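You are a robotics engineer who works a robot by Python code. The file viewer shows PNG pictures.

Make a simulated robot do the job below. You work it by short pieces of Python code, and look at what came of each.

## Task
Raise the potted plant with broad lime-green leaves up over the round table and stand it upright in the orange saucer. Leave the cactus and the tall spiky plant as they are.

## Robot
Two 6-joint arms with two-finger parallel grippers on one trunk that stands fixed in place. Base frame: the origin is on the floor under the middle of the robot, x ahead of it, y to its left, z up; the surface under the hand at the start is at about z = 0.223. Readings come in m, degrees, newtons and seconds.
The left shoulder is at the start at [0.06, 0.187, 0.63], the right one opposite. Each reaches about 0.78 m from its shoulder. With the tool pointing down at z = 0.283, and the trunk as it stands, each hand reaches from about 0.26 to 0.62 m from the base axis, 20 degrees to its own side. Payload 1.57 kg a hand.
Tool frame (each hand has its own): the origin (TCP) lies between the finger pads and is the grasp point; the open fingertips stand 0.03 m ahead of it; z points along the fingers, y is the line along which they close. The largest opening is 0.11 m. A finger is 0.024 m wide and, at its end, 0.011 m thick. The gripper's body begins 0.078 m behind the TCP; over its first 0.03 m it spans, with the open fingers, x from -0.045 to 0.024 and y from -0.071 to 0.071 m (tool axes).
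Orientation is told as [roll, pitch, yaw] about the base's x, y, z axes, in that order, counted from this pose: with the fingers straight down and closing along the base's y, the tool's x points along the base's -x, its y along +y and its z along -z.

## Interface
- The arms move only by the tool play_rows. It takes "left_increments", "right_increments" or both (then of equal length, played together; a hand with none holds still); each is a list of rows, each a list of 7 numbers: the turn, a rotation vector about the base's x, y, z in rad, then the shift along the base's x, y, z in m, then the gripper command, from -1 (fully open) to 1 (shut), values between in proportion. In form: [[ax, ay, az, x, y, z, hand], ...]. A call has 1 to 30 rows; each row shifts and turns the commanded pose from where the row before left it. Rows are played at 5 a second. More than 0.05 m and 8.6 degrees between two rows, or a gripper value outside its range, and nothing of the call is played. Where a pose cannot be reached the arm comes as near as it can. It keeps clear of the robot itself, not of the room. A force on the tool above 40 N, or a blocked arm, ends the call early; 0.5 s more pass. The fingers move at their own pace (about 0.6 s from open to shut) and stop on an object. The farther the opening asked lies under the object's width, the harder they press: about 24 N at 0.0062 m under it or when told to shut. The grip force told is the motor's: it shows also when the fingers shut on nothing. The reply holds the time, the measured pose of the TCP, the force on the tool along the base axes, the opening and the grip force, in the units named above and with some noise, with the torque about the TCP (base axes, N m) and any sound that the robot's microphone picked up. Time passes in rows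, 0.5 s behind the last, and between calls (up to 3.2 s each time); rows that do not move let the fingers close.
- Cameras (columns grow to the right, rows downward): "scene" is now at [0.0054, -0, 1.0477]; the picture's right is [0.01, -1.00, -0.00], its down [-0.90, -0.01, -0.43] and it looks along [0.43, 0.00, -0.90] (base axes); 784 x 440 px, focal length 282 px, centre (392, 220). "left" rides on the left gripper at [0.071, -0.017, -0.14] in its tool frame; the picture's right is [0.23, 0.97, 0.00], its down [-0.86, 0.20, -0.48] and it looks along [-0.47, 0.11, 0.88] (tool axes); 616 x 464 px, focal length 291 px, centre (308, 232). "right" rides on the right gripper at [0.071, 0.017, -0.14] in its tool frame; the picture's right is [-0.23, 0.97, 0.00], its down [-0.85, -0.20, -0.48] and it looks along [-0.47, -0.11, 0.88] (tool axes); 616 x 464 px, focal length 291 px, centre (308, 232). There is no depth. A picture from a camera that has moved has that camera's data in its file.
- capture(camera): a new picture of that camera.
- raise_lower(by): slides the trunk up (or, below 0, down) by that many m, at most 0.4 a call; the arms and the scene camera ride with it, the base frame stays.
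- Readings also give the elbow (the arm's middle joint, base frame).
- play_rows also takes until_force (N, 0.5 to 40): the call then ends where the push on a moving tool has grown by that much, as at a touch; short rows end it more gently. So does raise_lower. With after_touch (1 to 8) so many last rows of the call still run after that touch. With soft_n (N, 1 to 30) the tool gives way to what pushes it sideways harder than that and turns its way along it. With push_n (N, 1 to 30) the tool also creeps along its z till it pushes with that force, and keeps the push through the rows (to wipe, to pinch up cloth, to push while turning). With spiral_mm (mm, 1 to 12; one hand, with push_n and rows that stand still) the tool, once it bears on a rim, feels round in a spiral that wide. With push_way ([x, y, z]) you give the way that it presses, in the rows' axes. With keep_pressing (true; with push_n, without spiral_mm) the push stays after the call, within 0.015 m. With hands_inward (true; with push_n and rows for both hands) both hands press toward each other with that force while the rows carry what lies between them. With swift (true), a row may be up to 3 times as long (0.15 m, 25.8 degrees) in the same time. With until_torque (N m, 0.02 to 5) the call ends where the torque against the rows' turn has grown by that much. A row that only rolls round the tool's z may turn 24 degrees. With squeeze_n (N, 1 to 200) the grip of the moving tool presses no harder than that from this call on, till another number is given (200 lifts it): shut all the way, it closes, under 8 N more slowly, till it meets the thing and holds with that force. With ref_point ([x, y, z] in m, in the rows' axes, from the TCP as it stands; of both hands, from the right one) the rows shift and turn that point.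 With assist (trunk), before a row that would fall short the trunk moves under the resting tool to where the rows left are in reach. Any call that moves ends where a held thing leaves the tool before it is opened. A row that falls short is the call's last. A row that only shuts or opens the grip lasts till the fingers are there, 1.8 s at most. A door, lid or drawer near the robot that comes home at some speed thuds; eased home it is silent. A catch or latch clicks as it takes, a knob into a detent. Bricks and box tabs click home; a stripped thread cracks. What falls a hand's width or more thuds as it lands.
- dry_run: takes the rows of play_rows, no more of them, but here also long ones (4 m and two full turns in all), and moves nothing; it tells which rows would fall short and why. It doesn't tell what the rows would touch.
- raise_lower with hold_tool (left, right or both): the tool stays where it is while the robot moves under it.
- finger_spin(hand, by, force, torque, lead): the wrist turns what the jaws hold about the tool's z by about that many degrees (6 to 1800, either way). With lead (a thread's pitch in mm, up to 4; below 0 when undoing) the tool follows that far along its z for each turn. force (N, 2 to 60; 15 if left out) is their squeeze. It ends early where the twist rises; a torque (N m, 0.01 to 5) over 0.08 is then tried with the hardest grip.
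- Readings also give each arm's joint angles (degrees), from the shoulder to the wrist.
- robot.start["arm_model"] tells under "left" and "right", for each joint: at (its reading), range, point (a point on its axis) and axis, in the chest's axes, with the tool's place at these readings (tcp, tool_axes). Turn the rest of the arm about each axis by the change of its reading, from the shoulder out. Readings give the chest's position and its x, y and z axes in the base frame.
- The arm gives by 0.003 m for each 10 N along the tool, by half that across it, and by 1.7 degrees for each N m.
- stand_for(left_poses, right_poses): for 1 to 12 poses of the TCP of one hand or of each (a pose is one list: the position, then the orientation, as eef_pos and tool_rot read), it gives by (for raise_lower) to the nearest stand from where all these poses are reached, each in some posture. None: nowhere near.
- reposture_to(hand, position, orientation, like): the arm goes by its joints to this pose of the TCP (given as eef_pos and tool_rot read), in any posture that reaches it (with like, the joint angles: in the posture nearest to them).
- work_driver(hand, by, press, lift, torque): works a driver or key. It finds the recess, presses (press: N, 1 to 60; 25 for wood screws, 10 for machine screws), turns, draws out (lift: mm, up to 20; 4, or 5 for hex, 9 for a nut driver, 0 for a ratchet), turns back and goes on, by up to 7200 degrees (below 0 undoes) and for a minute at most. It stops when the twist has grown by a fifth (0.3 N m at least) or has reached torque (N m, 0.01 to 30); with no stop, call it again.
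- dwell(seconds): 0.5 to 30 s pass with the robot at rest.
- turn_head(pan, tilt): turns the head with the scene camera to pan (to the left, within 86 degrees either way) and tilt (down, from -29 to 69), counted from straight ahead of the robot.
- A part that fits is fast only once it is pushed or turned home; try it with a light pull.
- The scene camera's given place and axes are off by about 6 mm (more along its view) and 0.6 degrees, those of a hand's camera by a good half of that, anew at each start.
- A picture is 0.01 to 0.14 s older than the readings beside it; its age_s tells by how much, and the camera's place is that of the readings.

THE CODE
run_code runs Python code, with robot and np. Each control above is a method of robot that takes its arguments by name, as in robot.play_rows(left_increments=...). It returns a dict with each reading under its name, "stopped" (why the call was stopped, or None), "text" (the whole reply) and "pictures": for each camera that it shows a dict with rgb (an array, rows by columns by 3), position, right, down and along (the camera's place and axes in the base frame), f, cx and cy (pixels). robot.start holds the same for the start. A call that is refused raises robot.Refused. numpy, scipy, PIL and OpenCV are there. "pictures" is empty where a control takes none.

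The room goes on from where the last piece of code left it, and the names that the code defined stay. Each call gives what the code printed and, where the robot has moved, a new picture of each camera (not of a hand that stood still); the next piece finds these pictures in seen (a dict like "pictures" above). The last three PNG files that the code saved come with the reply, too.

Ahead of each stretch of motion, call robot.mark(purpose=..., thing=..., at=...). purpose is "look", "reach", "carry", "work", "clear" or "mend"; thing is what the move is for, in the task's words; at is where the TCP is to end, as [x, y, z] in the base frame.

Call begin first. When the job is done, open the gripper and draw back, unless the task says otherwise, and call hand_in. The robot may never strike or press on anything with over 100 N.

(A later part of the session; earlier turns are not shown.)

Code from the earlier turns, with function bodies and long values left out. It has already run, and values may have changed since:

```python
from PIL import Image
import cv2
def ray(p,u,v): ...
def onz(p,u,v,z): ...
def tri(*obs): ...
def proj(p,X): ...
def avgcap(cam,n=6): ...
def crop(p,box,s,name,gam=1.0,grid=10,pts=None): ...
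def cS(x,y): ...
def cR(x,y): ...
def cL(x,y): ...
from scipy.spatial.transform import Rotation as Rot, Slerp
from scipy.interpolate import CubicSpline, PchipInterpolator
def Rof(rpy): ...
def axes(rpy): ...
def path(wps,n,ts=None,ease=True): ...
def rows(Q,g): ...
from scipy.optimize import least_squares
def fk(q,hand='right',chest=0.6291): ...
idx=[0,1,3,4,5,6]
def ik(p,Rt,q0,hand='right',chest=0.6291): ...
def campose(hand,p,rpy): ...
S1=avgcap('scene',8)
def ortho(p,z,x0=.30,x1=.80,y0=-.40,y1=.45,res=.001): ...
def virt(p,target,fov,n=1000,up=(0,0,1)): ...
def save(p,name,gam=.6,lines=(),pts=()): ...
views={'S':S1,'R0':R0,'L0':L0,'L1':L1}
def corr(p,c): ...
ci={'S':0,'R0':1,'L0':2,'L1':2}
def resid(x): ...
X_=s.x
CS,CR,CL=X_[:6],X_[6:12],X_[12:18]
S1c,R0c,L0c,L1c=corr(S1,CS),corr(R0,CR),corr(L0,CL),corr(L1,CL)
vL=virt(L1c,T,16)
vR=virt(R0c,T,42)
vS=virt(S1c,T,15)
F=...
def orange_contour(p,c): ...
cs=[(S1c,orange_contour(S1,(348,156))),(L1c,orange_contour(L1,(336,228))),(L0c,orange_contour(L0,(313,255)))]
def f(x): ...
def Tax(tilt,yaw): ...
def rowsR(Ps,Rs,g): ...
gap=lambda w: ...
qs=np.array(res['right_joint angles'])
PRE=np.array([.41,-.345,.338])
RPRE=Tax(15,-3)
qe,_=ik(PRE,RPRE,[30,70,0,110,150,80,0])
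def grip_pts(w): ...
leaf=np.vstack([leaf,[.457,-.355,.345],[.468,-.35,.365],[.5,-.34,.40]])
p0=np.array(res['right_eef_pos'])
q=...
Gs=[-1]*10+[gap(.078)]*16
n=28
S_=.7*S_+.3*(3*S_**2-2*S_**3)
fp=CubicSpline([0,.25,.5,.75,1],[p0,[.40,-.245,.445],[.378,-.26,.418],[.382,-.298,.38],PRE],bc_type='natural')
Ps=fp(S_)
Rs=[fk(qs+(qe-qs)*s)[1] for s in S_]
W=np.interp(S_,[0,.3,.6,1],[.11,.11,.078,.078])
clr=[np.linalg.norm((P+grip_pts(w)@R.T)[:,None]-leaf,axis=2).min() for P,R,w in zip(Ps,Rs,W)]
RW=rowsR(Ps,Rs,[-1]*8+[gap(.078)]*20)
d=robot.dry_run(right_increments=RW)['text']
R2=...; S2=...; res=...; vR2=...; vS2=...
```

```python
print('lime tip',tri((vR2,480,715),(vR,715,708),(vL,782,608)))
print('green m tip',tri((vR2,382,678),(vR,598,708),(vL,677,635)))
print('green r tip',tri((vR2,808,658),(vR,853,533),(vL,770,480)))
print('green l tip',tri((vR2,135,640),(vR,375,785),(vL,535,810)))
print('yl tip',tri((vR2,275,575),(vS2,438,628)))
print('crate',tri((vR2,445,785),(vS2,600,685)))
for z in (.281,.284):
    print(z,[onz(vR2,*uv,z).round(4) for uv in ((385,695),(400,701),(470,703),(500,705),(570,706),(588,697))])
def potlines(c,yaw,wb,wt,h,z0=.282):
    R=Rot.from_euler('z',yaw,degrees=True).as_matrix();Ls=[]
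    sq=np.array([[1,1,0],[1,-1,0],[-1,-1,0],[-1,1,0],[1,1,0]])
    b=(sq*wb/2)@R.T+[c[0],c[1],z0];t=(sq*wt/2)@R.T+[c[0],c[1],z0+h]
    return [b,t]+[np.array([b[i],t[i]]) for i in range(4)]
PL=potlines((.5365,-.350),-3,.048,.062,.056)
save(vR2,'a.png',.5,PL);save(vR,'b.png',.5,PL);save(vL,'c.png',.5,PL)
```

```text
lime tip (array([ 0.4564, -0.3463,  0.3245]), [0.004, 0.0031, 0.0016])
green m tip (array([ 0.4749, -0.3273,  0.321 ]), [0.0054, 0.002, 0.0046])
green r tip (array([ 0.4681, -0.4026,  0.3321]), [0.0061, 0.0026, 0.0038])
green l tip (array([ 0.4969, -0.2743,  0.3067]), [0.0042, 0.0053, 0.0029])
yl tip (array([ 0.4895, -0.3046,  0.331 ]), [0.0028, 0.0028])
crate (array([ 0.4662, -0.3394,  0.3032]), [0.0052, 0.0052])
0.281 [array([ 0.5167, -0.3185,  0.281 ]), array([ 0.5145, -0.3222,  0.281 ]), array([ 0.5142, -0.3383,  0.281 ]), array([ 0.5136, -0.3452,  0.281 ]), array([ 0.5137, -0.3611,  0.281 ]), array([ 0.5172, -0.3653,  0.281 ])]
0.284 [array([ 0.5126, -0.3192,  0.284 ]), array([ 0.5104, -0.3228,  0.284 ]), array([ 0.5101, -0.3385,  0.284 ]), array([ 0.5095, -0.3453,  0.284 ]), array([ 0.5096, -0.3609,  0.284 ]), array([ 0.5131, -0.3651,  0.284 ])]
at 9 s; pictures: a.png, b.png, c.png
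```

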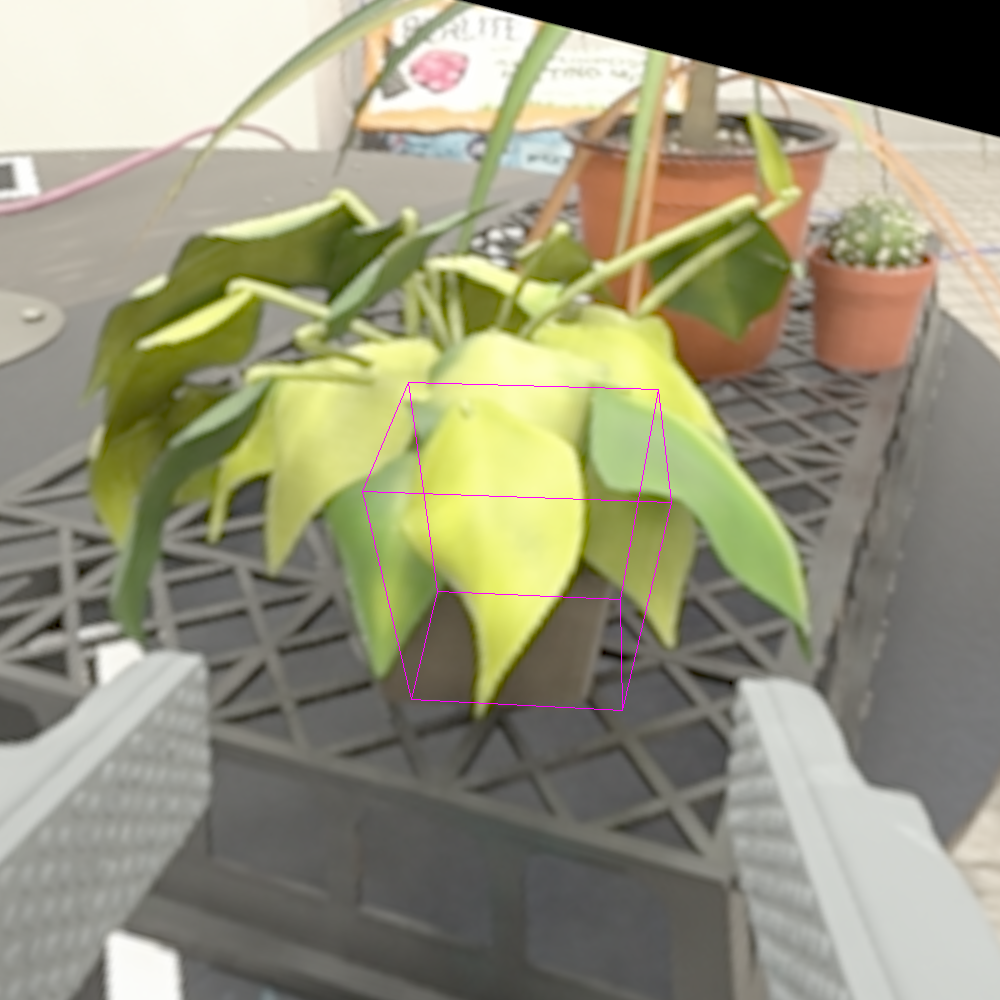

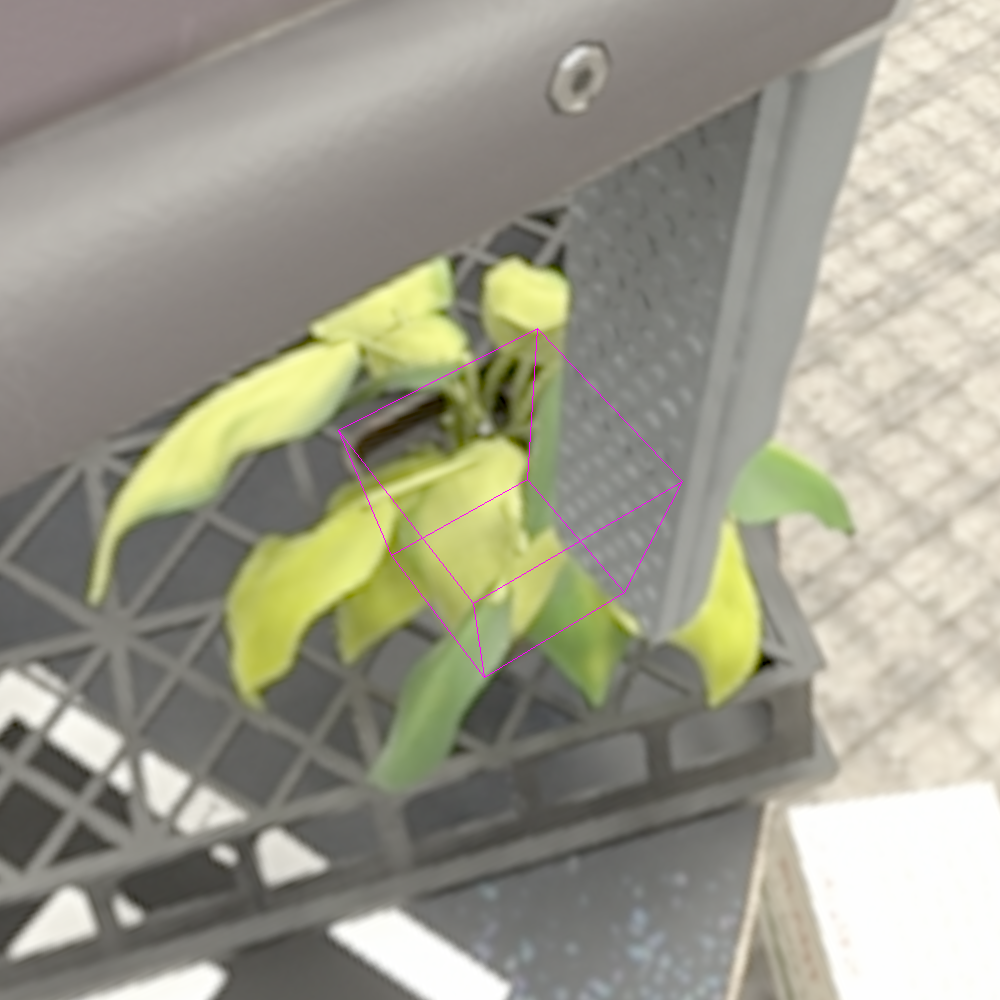

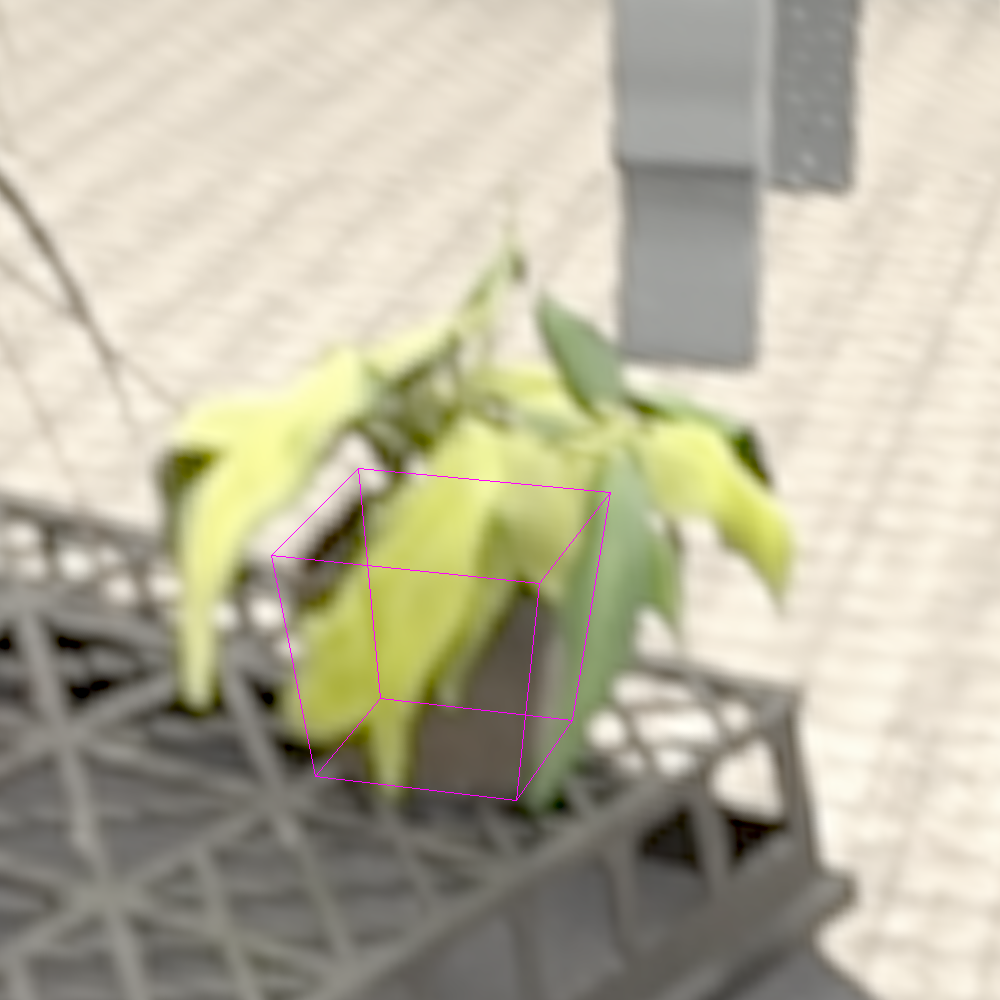

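```python
R2raw=avgcap('right',8)
def back(v,pc,u,w):
    o,d=ray(v,u,w);return tuple(proj(pc,o+d))
FF=[((480,715),(715,708),(782,608),(703,712)),((382,678),(598,708),(677,635),(585,712)),((808,658),(853,533),(770,480),(855,558)),((135,640),(375,785),(535,810),(362,778)),((88,395),(95,603),(198,708),(115,568)),((213,543),(345,665),(447,708),(345,655))]
views['R2']=R2raw;ci['R2']=1
T3=[{'R2':back(vR2,R2,*a),'R0':back(vR,R0c,*b),'L1':back(vL,L1c,*c),'S':back(vS,S1c,*d)} for a,b,c,d in FF]
Pn=np.array(res['right_eef_pos']);An=axes(res['right_tool_rot'])
tips=[back(vR2,R2,207,665),back(vR2,R2,740,685)]
def tipy(c):
    p=corr(R2raw,c);o=[]
    for uv in tips:
        O_,d=ray(p,*uv);O_=An.T@(O_-Pn);d=An.T@d;o.append(O_+d*(.03-O_[2])/d[2])
    return np.array(o)
print(tipy(np.zeros(6)),tipy(CR))
def resid2(x):
    V={k:corr(views[k],x[6*ci[k]:6*ci[k]+6]) for k in views};o=[]
    for t in T3:
        rs=[ray(V[k],*uv) for k,uv in t.items()];Ms=[np.eye(3)-np.outer(d,d) for _,d in rs]
        X=np.linalg.solve(sum(Ms),sum(M@r[0] for M,r in zip(Ms,rs)))
        for M,r in zip(Ms,rs): o+=list(M@(X-r[0])/.001)
    return np.r_[resid(x),o]
s=least_squares(resid2,X_,loss='soft_l1',x_scale=.003);X2=s.x
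print(X2[:18].reshape(3,6),X2[18]);print(tipy(X2[6:12]))
CS,CR,CL=X2[:6],X2[6:12],X2[12:18]
V={k:corr(views[k],X2[6*ci[k]:6*ci[k]+6]) for k in views}
for t in T3: print(tri(*[(V[k],*uv) for k,uv in t.items()]))
print('crate corner',tri((V['L1'],*back(vL,L1c,797,690)),(V['R0'],*back(vR,R0c,825,668)),(V['S'],*back(vS,S1c,848,725))))
print([onz(V['R2'],*back(vR2,R2,*uv),.282).round(4) for uv in ((385,695),(400,701),(570,706),(588,697))])
cs=[(V[k],c) for k,(_,c) in zip(('S','L1','L0'),cs)]
SAU=least_squares(f,[.62,.16,.25,.075],loss='soft_l1',f_scale=.001).x;print(SAU)
```

```text
[[ 0.0099 -0.0404  0.03  ]
 [ 0.0105  0.0411  0.03  ]] [[ 0.0096 -0.0438  0.03  ]
 [ 0.0105  0.0371  0.03  ]]
[[ 0.0001 -0.0019  0.0108 -0.0027 -0.0044  0.0003]
 [-0.0005 -0.0014  0.0032 -0.0015 -0.0002 -0.0043]
 [ 0.0014 -0.0015 -0.0011 -0.006   0.0009 -0.0022]] 0.22447518230049393
[[ 0.0106 -0.0401  0.03  ]
 [ 0.0116  0.0398  0.03  ]]
(array([ 0.4568, -0.3471,  0.3226]), [0.0008, 0.0005, 0.0012, 0.0012])
(array([ 0.4753, -0.3272,  0.3189]), [0.0025, 0.0008, 0.0045, 0.0017])
(array([ 0.4689, -0.4029,  0.3306]), [0.0036, 0.0006, 0.0032, 0.0007])
(array([ 0.497 , -0.2748,  0.3048]), [0.0037, 0.0018, 0.003, 0.0019])
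(array([ 0.5624, -0.2458,  0.3339]), [0.0025, 0.0012, 0.0032, 0.0022])
(array([ 0.52  , -0.2858,  0.3189]), [0.0004, 0.0004, 0.0007, 0.0009])
crate corner (array([ 0.4592, -0.3963,  0.2822]), [0.0018, 0.0002, 0.0016])
[array([ 0.5167, -0.322 ,  0.282 ]), array([ 0.5145, -0.3256,  0.282 ]), array([ 0.5138, -0.3642,  0.282 ]), array([ 0.5174, -0.3684,  0.282 ])]
[0.6343 0.1617 0.251  0.0762]
at 9 s; pictures: none, as the robot has not moved
```

```python
RG=Tax(15,-1.5)
def slerp(A,B,s): return list(Slerp([0,1],Rot.from_matrix([A,B]))(np.clip(s,0,1)).as_matrix())
M1=np.array([.482,-.344,.3125])
s=np.linspace(0,1,9)
Ps=PchipInterpolator([0,.5,1],[PRE,[.443,-.3435,.317],M1])(s)
robot.mark(purpose='reach',thing='potted plant with broad lime-green leaves',at=[.524,-.345,.312])
res=robot.play_rows(right_increments=rowsR(Ps,slerp(RPRE,RG,s),gap(.078)),until_force=5);print(res['text'])
def look(T=[.52,-.345,.33],fr=55,fl=20):
    global Rn,Ln,Sn,vRn,vLn
    Rn=corr(avgcap('right',5),CR);Ln=corr(avgcap('left',5),CL);Sn=corr(avgcap('scene',5),CS)
    vRn=virt(Rn,T,fr);vLn=virt(Ln,T,fl)
look()
LT=np.array([tri(*[(V[k],*uv) for k,uv in t.items()])[0] for t in T3])
save(vRn,'a.png',.5,pts=LT);save(vLn,'b.png',.5,pts=LT)
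```

```text
time: 12.9
left_eef_pos: [0.4403, 0.3111, 0.5121]
left_tool_rot: [-45.0, -5.7, 4.8]
left_wrist_force: [-0.4, 0.1, 0.3]
left_ft_torque: [0.01, 0.02, 0.01]
left_finger_gap: 0.1102
left_grasp_force: 0.2
left_joint angles: [40.1, 46.5, 0.0, 79.1, 38.5, 82.9, -52.6]
left_elbow: [0.2369, 0.3341, 0.7991]
right_eef_pos: [0.4835, -0.3443, 0.3132]
right_tool_rot: [-0.2, 74.7, 178.3]
right_wrist_force: [-1.3, -0.6, -0.2]
right_ft_torque: [0.03, -0.01, 0.01]
right_finger_gap: 0.0781
right_grasp_force: 0.3
right_joint angles: [38.6, 84.0, 0.0, 114.4, 144.5, 89.7, -10.9]
right_elbow: [0.2836, -0.3683, 0.6262]
right joints allow a turn about the tool's z of: [180.0, -160.0]
trunk travel left (down, up): [-0.158, 0.832]
chest position: [0.001, -0.0003, 0.6292]
chest axes: [[1.0, 0.0, -0.0013], [0.0, 1.0, -0.0001], [0.0013, 0.0001, 1.0]]
head pan, tilt: [0.3, 64.4]
at 13 s; pictures: scene, right, a.png, b.png
```

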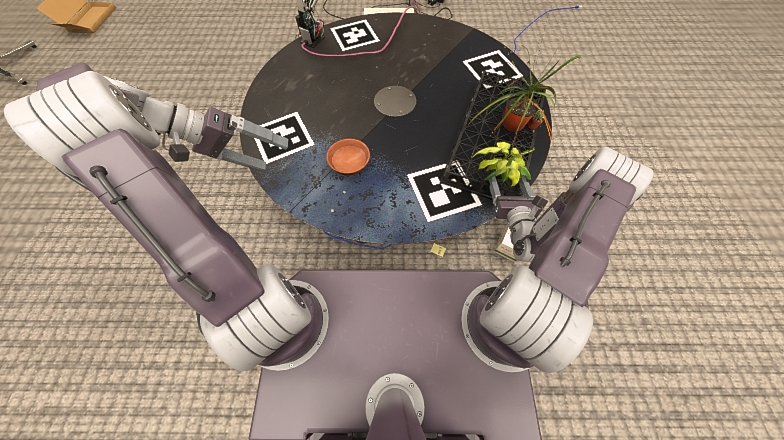

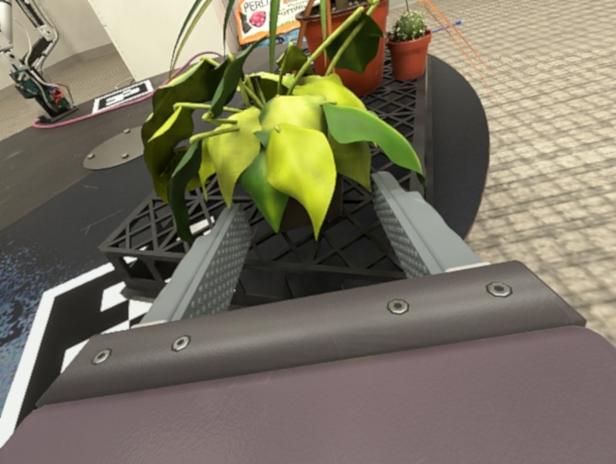

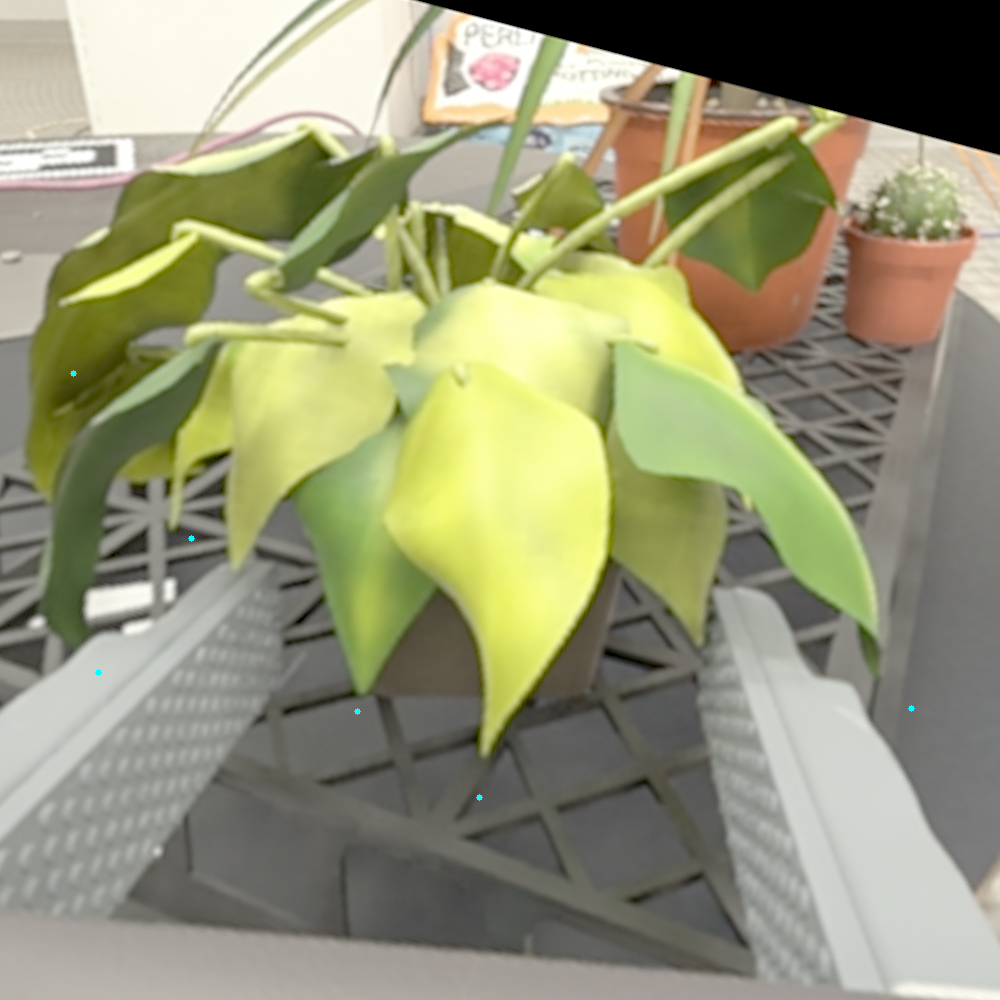

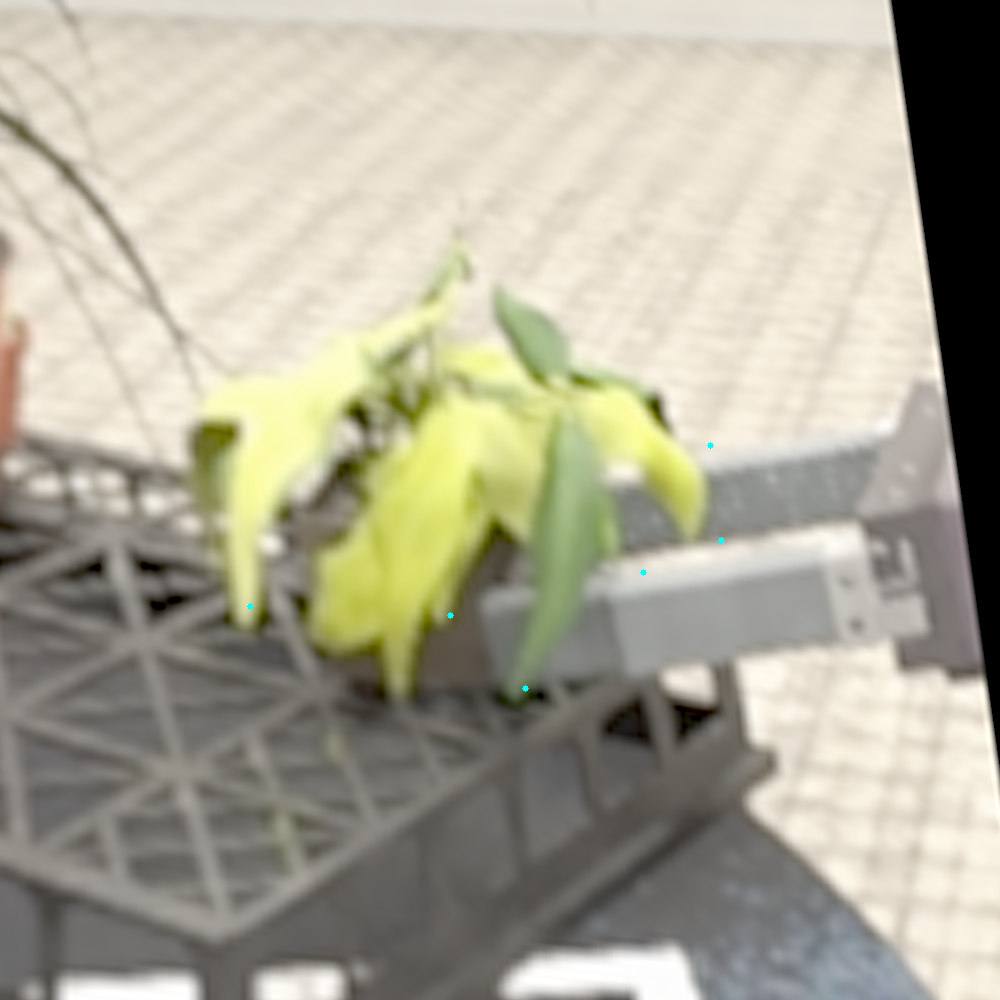

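```python
R3,L3,S3,vR3,vL3=Rn,Ln,Sn,vRn,vLn
T=[.52,-.345,.33]
vS3=virt(S3,T,16);vS2n=virt(corr({**S2,**{k:S1[k] for k in ('position','right','down','along')}},CS),T,16)
vL1n=virt(V['L1'],T,20)
def g(v): return (255*(v['rgb']/255.)**.55).astype('uint8')
Image.fromarray(np.hstack([g(vL1n)[150:850,100:850],g(vL3)[150:850,100:850]])).save('a.png')
Image.fromarray(np.hstack([g(vS2n)[100:850,50:850],g(vS3)[100:850,50:850]])).save('b.png')
print([onz(vR3,*uv,.282).round(4) for uv in ((372,692),(400,696),(480,696),(570,696),(592,690))])
crop(R3,(260,130,440,260),6,'c.png',.45)
```

```text
[array([ 0.5207, -0.3181,  0.282 ]), array([ 0.52  , -0.3242,  0.282 ]), array([ 0.5212, -0.3407,  0.282 ]), array([ 0.5226, -0.3594,  0.282 ]), array([ 0.5249, -0.364 ,  0.282 ])]
at 13 s; pictures: a.png, b.png, c.png
```

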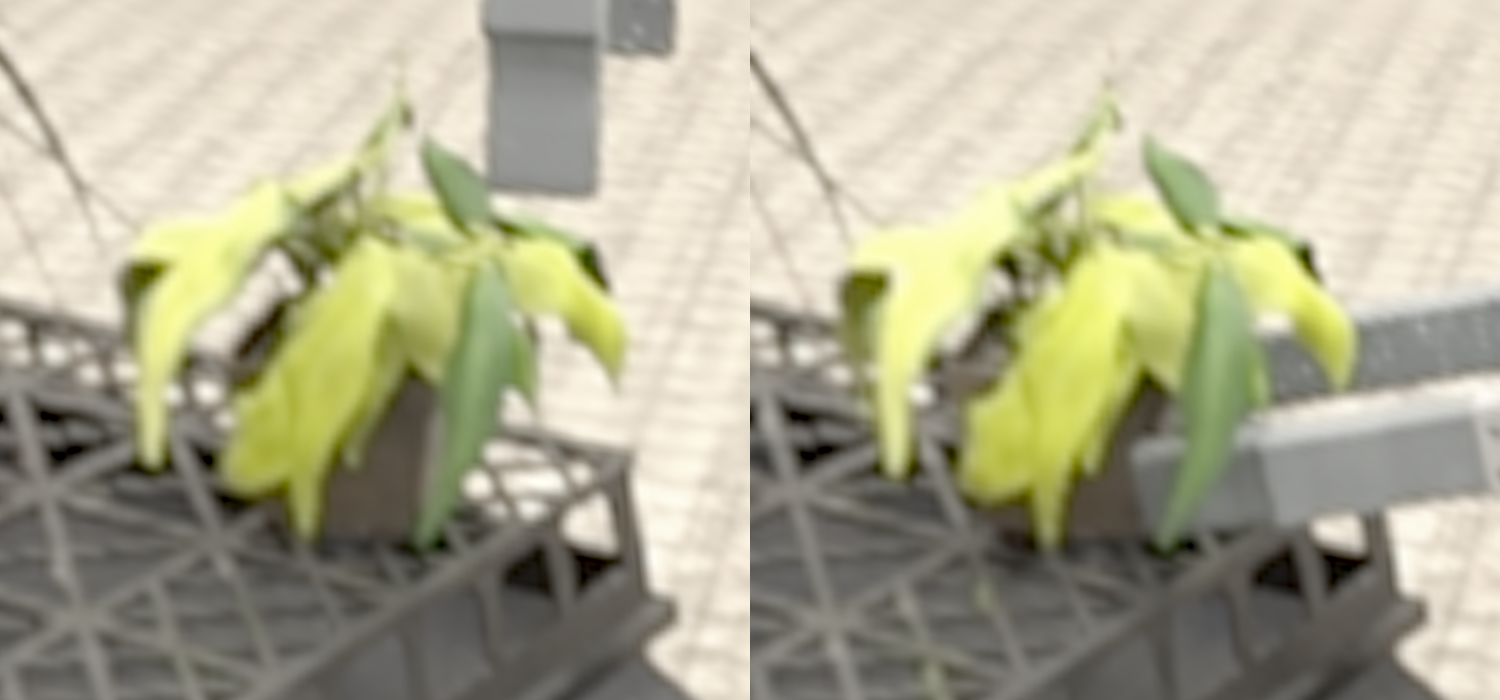

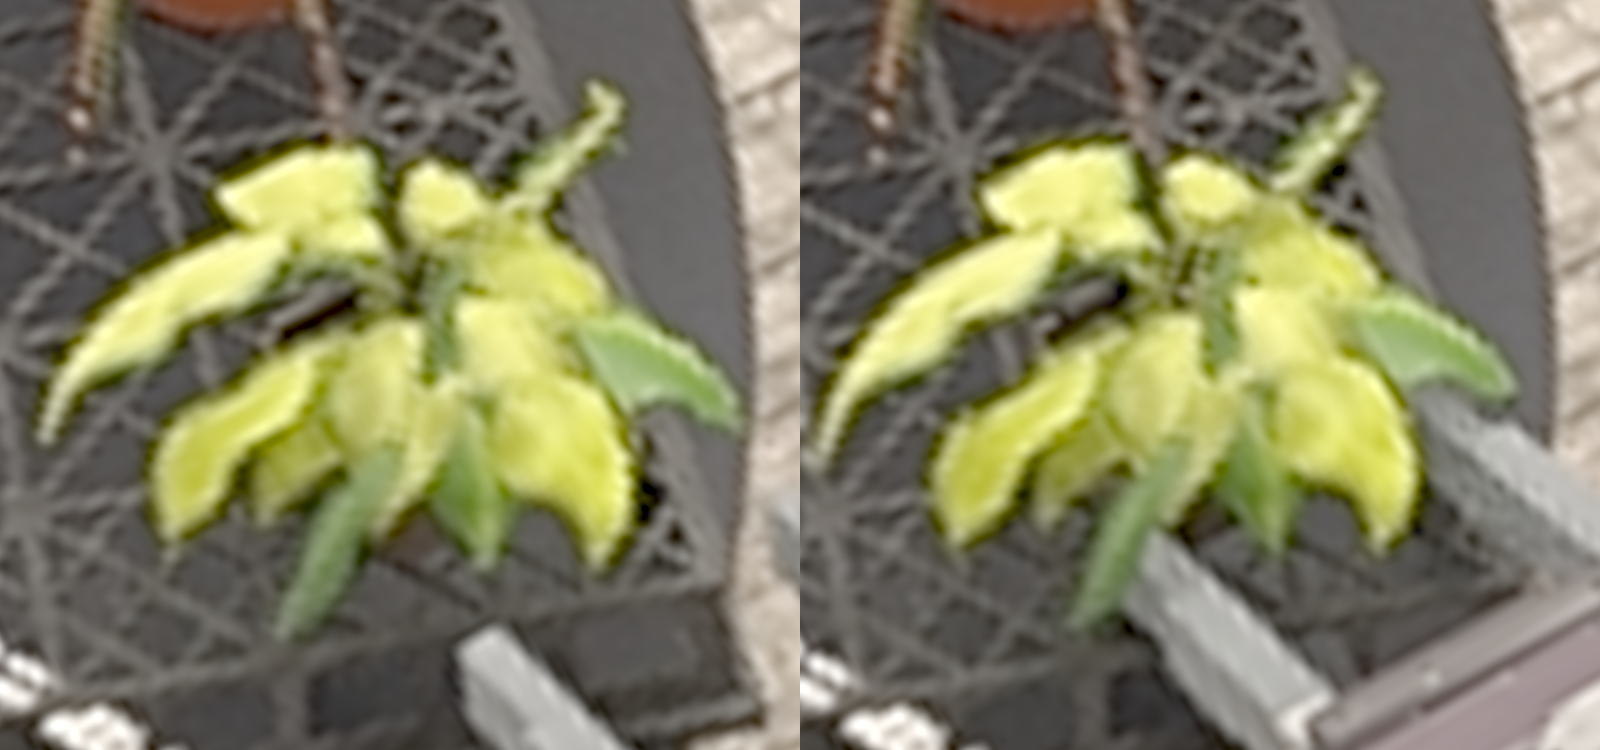

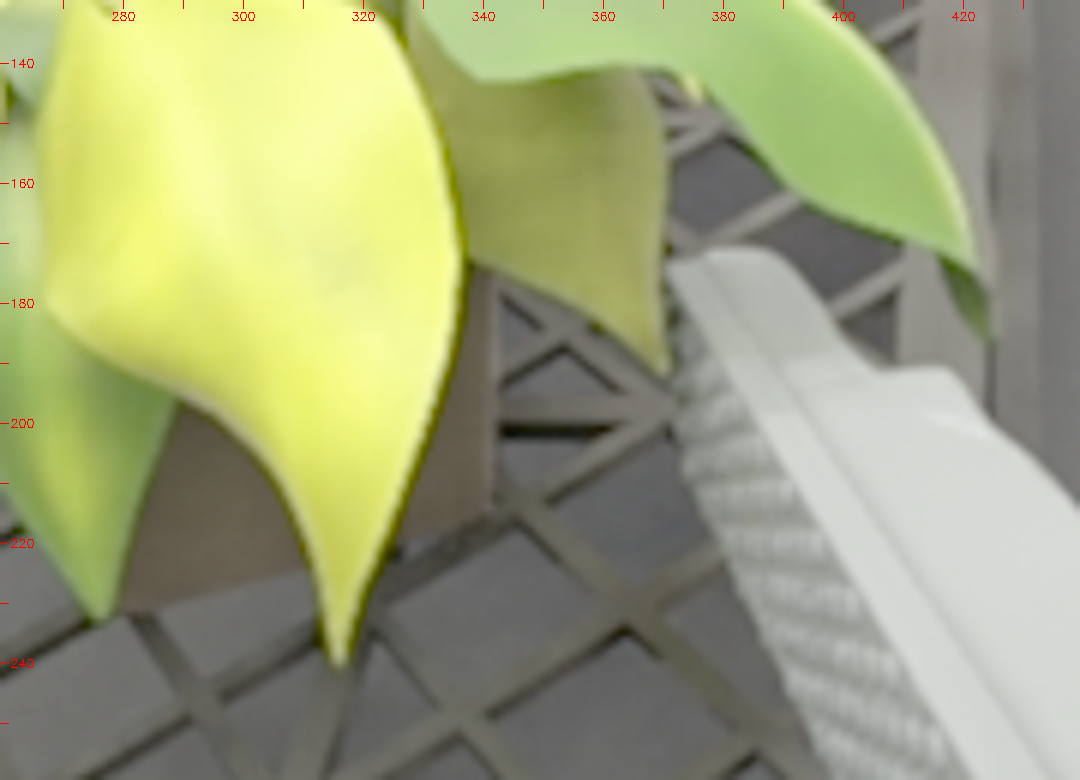

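```python
# observations: (state, cam, uv)
def B2(u,w): return (0,V['R2'],back(vR2,R2,u,w))
def B0(u,w): return (0,V['R0'],back(vR,R0c,u,w))
def BL(u,w): return (0,V['L1'],back(vL,L1c,u,w))
def BS(u,w): return (0,vS2n,(u+50,w+100))
def AR(u,w): return (1,vR3,(u,w))
def AL(u,w): return (1,vL3,(u,w))
def AS(u,w): return (1,vS3,(u-800+50,w+100))
OB={'lime':[B2(480,717),B0(715,708),BL(782,610),BS(600,570),AR(485,757),AL(697,545),AS(1378,555)],
'green m':[B2(382,678),B0(598,708),BL(677,645),BS(490,570),AR(360,695),AS(1278,558)],
'green r':[B2(808,660),B0(853,533),BS(738,428),AR(877,678),AS(1518,397)],
'green l':[B2(138,645),BL(535,812),AR(80,648),AL(517,705)],
'low l':[B2(213,543),B0(345,665),BL(447,708),AR(174,528),AL(438,620)],
'yl':[B2(275,575),BS(378,538),AR(237,572),AS(1168,528)],
'low r':[B2(671,648),AR(701,647)],
'lime base':[B2(465,410),AR(461,375)],
'gl base':[B2(252,375),B0(500,592),BL(618,445),AR(190,335)],
'leaf2 base':[B2(235,288),B0(392,497),AR(180,230),BL(478,425)],
'up tip':[B2(497,205),AR(505,122),BL(540,290),AL(497,288)],
'stalk':[B2(752,202),AR(790,125),BL(515,255),AL(462,255)],
'dark tip':[B2(737,343),AR(752,295)],
'gr base':[B2(594,386),AR(615,343)],
'lime l':[B2(403,522),AR(386,520)],
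'r back':[B2(727,452),AR(750,510)],
}
c0=np.array([.536,-.345,.282])
def pts3(x,full=False):
    R=Rot.from_rotvec([0,0,x[2]]).as_matrix();t=np.r_[x[:2],0];out={};o=[]
    for k,obs in OB.items():
        rs=[]
        for st,p,uv in obs:
            O_,d=ray(p,*uv)
            if st==0: O_=R@(O_-c0)+c0+t;d=R@d
            rs.append((O_,np.eye(3)-np.outer(d,d),1/np.linalg.norm(O_-c0)))
        X=np.linalg.solve(sum(w*w*M for _,M,w in rs),sum(w*w*M@O_ for O_,M,w in rs))
        e=np.concatenate([w*290*M@(X-O_) for O_,M,w in rs]);o+=list(e);out[k]=(X,np.abs(e).max())
    return out if full else np.array(o)
s=least_squares(pts3,[.007,.005,.09],loss='soft_l1',x_scale=[.001,.001,.01]);print(s.x,np.degrees(s.x[2]))
LP=pts3(s.x,True)
Pn=np.array(res['right_eef_pos']);An=axes(res['right_tool_rot'])
for k,(X,e) in LP.items(): print(k,X.round(4),round(e,1),'tool',(An.T@(X-Pn)).round(4))
for x in (.485,.49,.495,.5,.505,.51,.515):
    O_,d=ray(vR3,701,647);X=O_+d*(x-O_[0])/d[0];print(X.round(4),(An.T@(X-Pn)).round(4))
```

```text
[0.0069 0.0052 0.061 ] 3.4925774888776253
lime [ 0.4644 -0.3468  0.3216] 0.7 tool [ 0.0031  0.003  -0.0205]
green m [ 0.4816 -0.3261  0.3163] 1.2 tool [ 0.0024 -0.0181 -0.0031]
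green r [ 0.4814 -0.403   0.3251] 0.9 tool [ 0.0114  0.0587 -0.0037]
green l [ 0.5015 -0.2699  0.3059] 1.3 tool [-0.0029 -0.0748  0.0174]
low l [ 0.5232 -0.2813  0.3191] 0.3 tool [ 0.0157 -0.064   0.0351]
yl [ 0.4977 -0.3029  0.3272] 0.4 tool [ 0.0169 -0.0418  0.009 ]
low r [ 0.5016 -0.3806  0.3128] 0.5 tool [0.0047 0.0358 0.0185]
lime base [ 0.5361 -0.3361  0.3473] 0.6 tool [ 0.0467 -0.0096  0.0415]
gl base [ 0.4923 -0.3044  0.3709] 1.1 tool [ 0.0576 -0.0402 -0.0077]
leaf2 base [ 0.5191 -0.2946  0.3783] 2.2 tool [ 0.0718 -0.0507  0.0159]
up tip [ 0.521  -0.3449  0.3942] 1.2 tool [ 0.088  -0.0004  0.0148]
stalk [ 0.542  -0.3918  0.3909] 1.3 tool [0.0908 0.0459 0.0371]
dark tip [ 0.5823 -0.3969  0.3489] 0.4 tool [0.0609 0.0499 0.0872]
gr base [ 0.4995 -0.3629  0.3681] 0.4 tool [0.0573 0.0181 0.0014]
lime l [ 0.486  -0.3309  0.3459] 0.5 tool [ 0.0321 -0.0135 -0.0066]
r back [ 0.4447 -0.3757  0.3762] 5.1 tool [ 0.0508  0.0324 -0.0533]
[ 0.485  -0.3778  0.3263] [ 0.0133  0.0335 -0.0012]
[ 0.49   -0.3787  0.3223] [0.0108 0.0343 0.0047]
[ 0.495  -0.3797  0.3184] [0.0083 0.0351 0.0106]
[ 0.5    -0.3806  0.3144] [0.0058 0.0359 0.0165]
[ 0.505  -0.3815  0.3104] [0.0033 0.0367 0.0224]
[ 0.51   -0.3825  0.3065] [0.0008 0.0375 0.0283]
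[ 0.515  -0.3834  0.3025] [-0.0017  0.0383  0.0342]
at 13 s; pictures: none, as the robot has not moved
```

```python
def og(p,z,box): 
    return cv2.GaussianBlur(cv2.cvtColor(ortho(p,z,*box,res=.0005)[0],cv2.COLOR_RGB2GRAY),(0,0),2)
for name,A_,B_,box in (('R0-R2',V['R0'],V['R2'],(.485,.51,-.325,-.295)),('R0-R3',V['R0'],R3,(.47,.505,-.375,-.32)),('R0-L1',V['R0'],V['L1'],(.535,.60,-.25,-.2)),('L0-L1',V['L0'],V['L1'],(.55,.63,-.26,-.2))):
    print(name,[(round(z,3),round(float(np.corrcoef(og(A_,z,box).clip(0,70).ravel(),og(B_,z,box).clip(0,70).ravel())[0,1]),2)) for z in np.arange(.276,.289,.002)])
box=(.44,.56,-.42,-.26)
ims=[(255*(ortho(p,.282,*box,res=.0003)[0]/255)**.45).astype('uint8') for p in (V['R0'],V['R2'],R3,V['S'])]
for im in ims: im[::50]=[255,0,0];im[:,::50]=[255,0,0]
Image.fromarray(np.vstack([np.hstack(ims[:2]),np.hstack(ims[2:])])).save('a.png')
O_,d=ray(V['R2'],*back(vR2,R2,671,648));cand=[O_+d*(z-O_[2])/d[2] for z in (.300,.305,.310,.315,.320)];print(np.array(cand))
def gi(v,pts):
    im=np.ascontiguousarray(g(v))
    for X in pts: cv2.circle(im,tuple(int(x) for x in proj(v,X).round()),2,(255,0,255),-1)
    return im
Image.fromarray(np.hstack([gi(vL1n,cand)[250:850,300:900],gi(vS2n,cand)[250:850,300:900]])).save('b.png')
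vs=virt(V['L1'],[.634,.162,.24],24)
circ=lambda r,z:np.array([[SAU[0]+r*np.cos(a),SAU[1]+r*np.sin(a),z] for a in np.linspace(0,2*np.pi,80)])
save(vs,'c.png',1,[circ(.061,.229),circ(.074,.252)])
s=np.linspace(0,1,6)
print(robot.dry_run(right_increments=rowsR(M1+np.outer(s,np.array([.482,-.3445,.298])-M1),slerp(RG,Tax(2,-1.5),s),gap(.078)))['text'])
```

```text
R0-R2 [(np.float64(0.276), 0.33), (np.float64(0.278), 0.31), (np.float64(0.28), 0.31), (np.float64(0.282), 0.29), (np.float64(0.284), 0.25), (np.float64(0.286), 0.08), (np.float64(0.288), -0.06)]
R0-R3 [(np.float64(0.276), -0.12), (np.float64(0.278), -0.06), (np.float64(0.28), -0.04), (np.float64(0.282), -0.05), (np.float64(0.284), -0.07), (np.float64(0.286), -0.11), (np.float64(0.288), -0.11)]
R0-L1 [(np.float64(0.276), -0.04), (np.float64(0.278), -0.09), (np.float64(0.28), -0.16), (np.float64(0.282), -0.01), (np.float64(0.284), 0.3), (np.float64(0.286), 0.31), (np.float64(0.288), 0.12)]
L0-L1 [(np.float64(0.276), 0.05), (np.float64(0.278), 0.22), (np.float64(0.28), 0.41), (np.float64(0.282), 0.62), (np.float64(0.284), 0.74), (np.float64(0.286), 0.66), (np.float64(0.288), 0.45)]
[[ 0.5109 -0.3854  0.3   ]
 [ 0.5033 -0.3843  0.305 ]
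 [ 0.4958 -0.3832  0.31  ]
 [ 0.4882 -0.3821  0.315 ]
 [ 0.4807 -0.381   0.32  ]]
every row is in reach
at 13 s; pictures: scene, a.png, b.png, c.png
```

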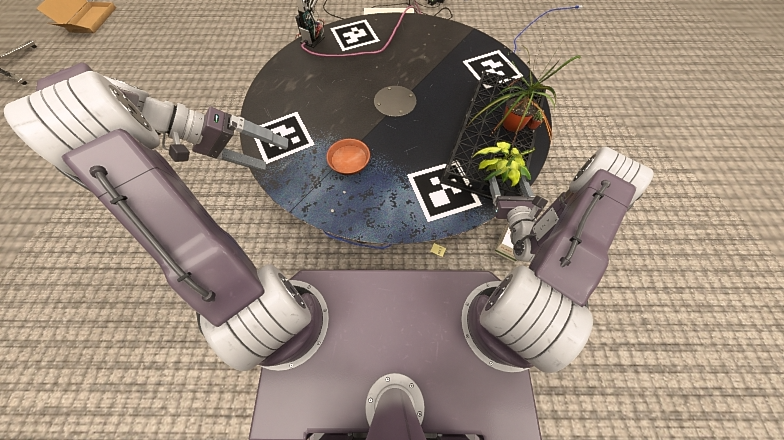

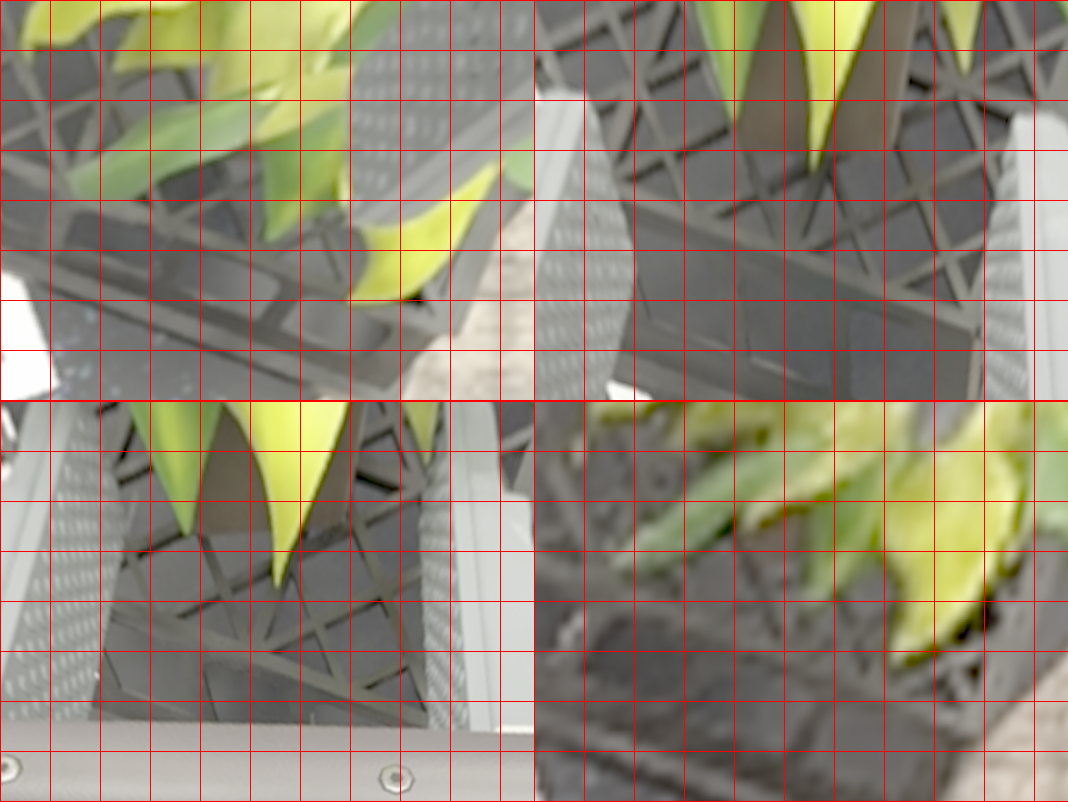

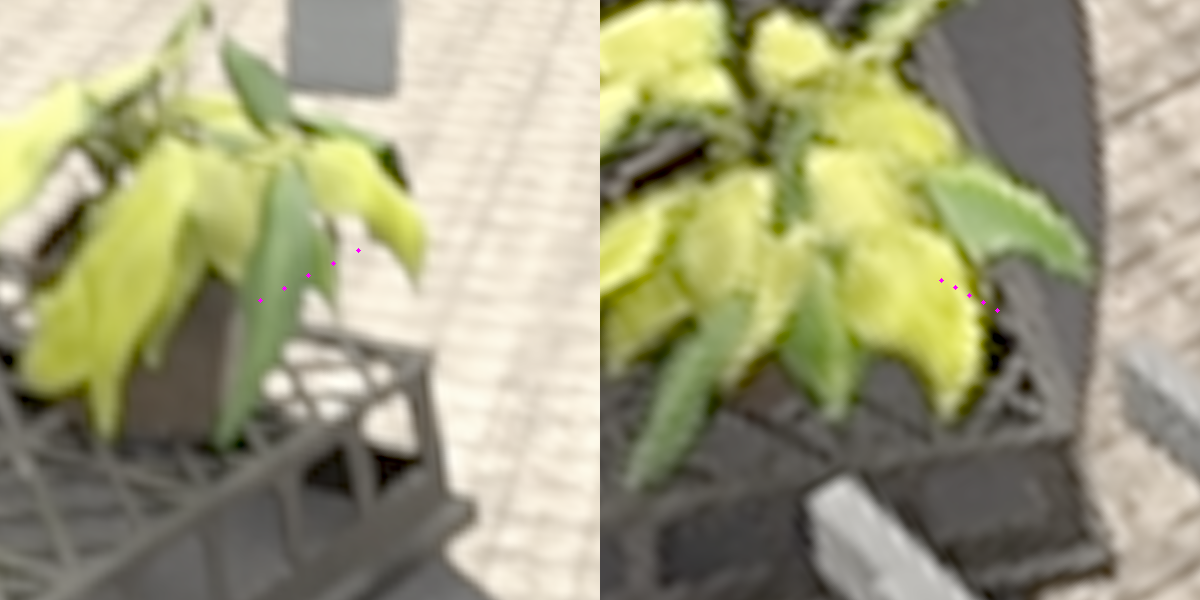

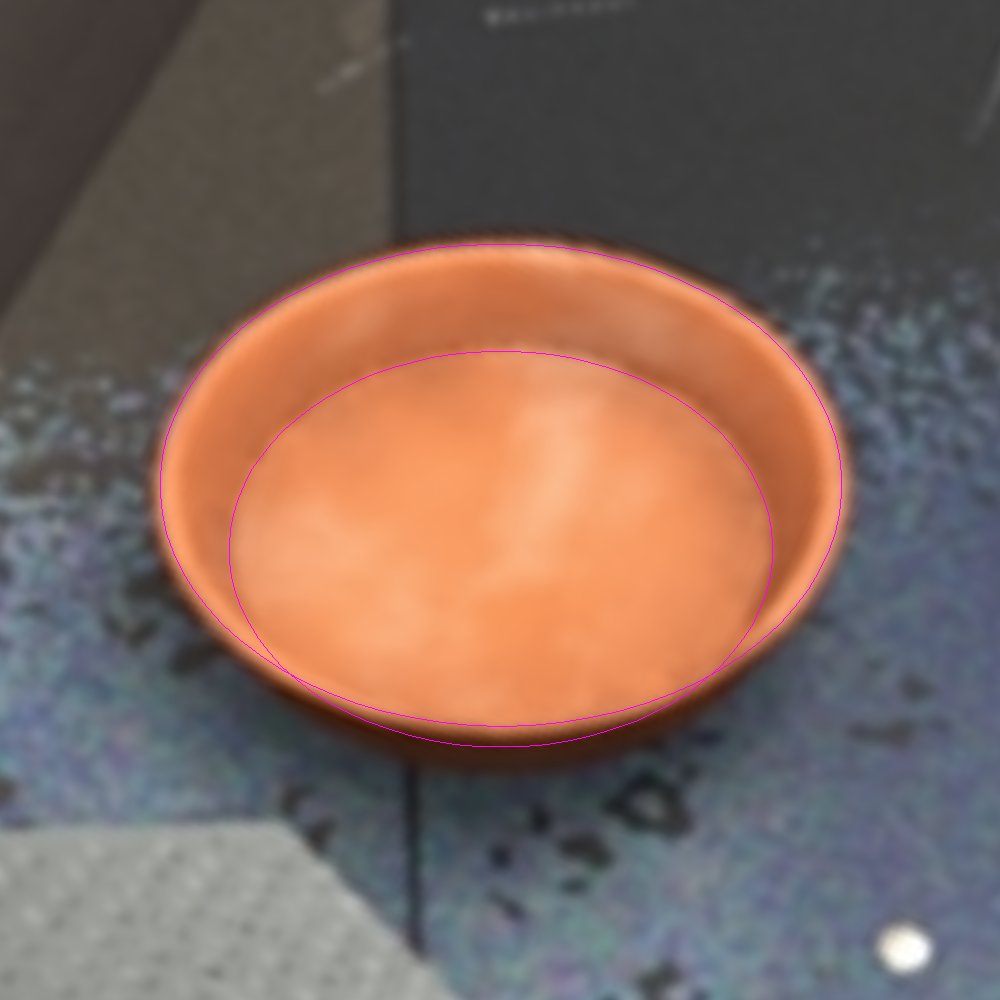

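```python
print([onz(vR3,*uv,.284).round(4) for uv in ((372,692),(400,696),(570,696),(592,690))])
for uv in ((592,690),(605,625),(620,565)):
    O_,d=ray(vR3,*uv);print([ (O_+d*(x-O_[0])/d[0]).round(4) for x in (.522,.519)])
C=np.array([.5415,-.341])
def gpose(psi,tilt,tip_along,ztip,lat=0,C=C):
    R=Tax(tilt,psi);u=np.array([np.cos(np.radians(psi)),np.sin(np.radians(psi))]);v=np.array([-u[1],u[0]])
    tip=np.r_[C+tip_along*u+lat*v,ztip];return tip-.03*R[:,2],R
for chest in (.629,.56,.53,.50,.475):
    for nm,(P,R) in (('pre',(np.array([.445,-.44,.335]),Tax(20,35))),('mid',gpose(52,20,-.03,.305)),('G',gpose(60,20,.012,.303)),('G65',gpose(65,20,.012,.303)),('lift',gpose(60,20,.012,.41)),('place',gpose(48,20,.012,.248,C=SAU[:2]))):
        q,e=ik(P,R,[40,70,0,80,110,80,0],chest=chest);print(chest,nm,q[idx].round(),round(e,3))
vSw=virt(S3,[.62,-.40,.36],34);save(vSw,'a.png')
vLw=virt(L3,[.62,-.40,.40],34);save(vLw,'b.png')
vRw=virt(V['R2'],[.62,-.43,.36],60);save(vRw,'c.png')
```

```text
[array([ 0.5185, -0.3187,  0.284 ]), array([ 0.5178, -0.3246,  0.284 ]), array([ 0.5204, -0.3593,  0.284 ]), array([ 0.5226, -0.3638,  0.284 ])]
[array([ 0.522 , -0.3638,  0.2845]), array([ 0.519 , -0.3637,  0.2871])]
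[array([ 0.522 , -0.3656,  0.3013]), array([ 0.519 , -0.3654,  0.3036])]
[array([ 0.522 , -0.3676,  0.3156]), array([ 0.519 , -0.3674,  0.3176])]
0.629 pre [63. 84. 69. 74. 76. 28.] 0.0
0.629 mid [ 51. 104.  25.  66.  87.  50.] 0.0
0.629 G [ 46. 108.  14.  65.  89.  55.] 0.069
0.629 G65 [ 45. 107.  14.  63.  90.  54.] 0.128
0.629 lift [45. 85. 40. 65. 90. 52.] 0.0
0.629 place [-22. 105.  39. 139.  39.  24.] 0.0
0.56 pre [63. 71. 80. 73. 76. 30.] 0.0
0.56 mid [51. 84. 51. 67. 84. 43.] 0.0
0.56 G [45. 95. 27. 65. 92. 55.] 0.0
0.56 G65 [ 45. 100.  14.  64.  96.  60.] 0.052
0.56 lift [45. 73. 50. 65. 91. 54.] 0.0
0.56 place [-22.  87.  62. 144.  44.  19.] 0.0
0.53 pre [63. 66. 83. 73. 77. 31.] 0.0
0.53 mid [51. 79. 57. 67. 85. 43.] 0.0
0.53 G [45. 87. 38. 65. 91. 52.] 0.0
0.53 G65 [45. 98. 14. 64. 99. 63.] 0.026
0.53 lift [45. 69. 51. 65. 92. 56.] 0.0
0.53 place [-22.  81.  68. 144.  44.  19.] 0.0
0.5 pre [63. 61. 86. 73. 77. 34.] 0.0
0.5 mid [51. 74. 61. 67. 85. 44.] 0.0
0.5 G [45. 81. 44. 65. 90. 52.] 0.0
0.5 G65 [ 45.  94.  14.  64. 101.  65.] 0.005
0.5 lift [45. 65. 52. 65. 94. 59.] 0.0
0.5 place [-22.  76.  73. 143.  43.  19.] 0.0
0.475 pre [63. 57. 87. 72. 78. 36.] 0.0
0.475 mid [51. 70. 63. 67. 86. 46.] 0.0
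0.475 G [45. 77. 48. 65. 91. 53.] 0.0
0.475 G65 [ 45.  87.  26.  64. 100.  62.] 0.0
0.475 lift [45. 63. 51. 65. 95. 62.] 0.0
0.475 place [-22.  71.  77. 142.  42.  20.] 0.0
at 13 s; pictures: a.png, b.png, c.png
```

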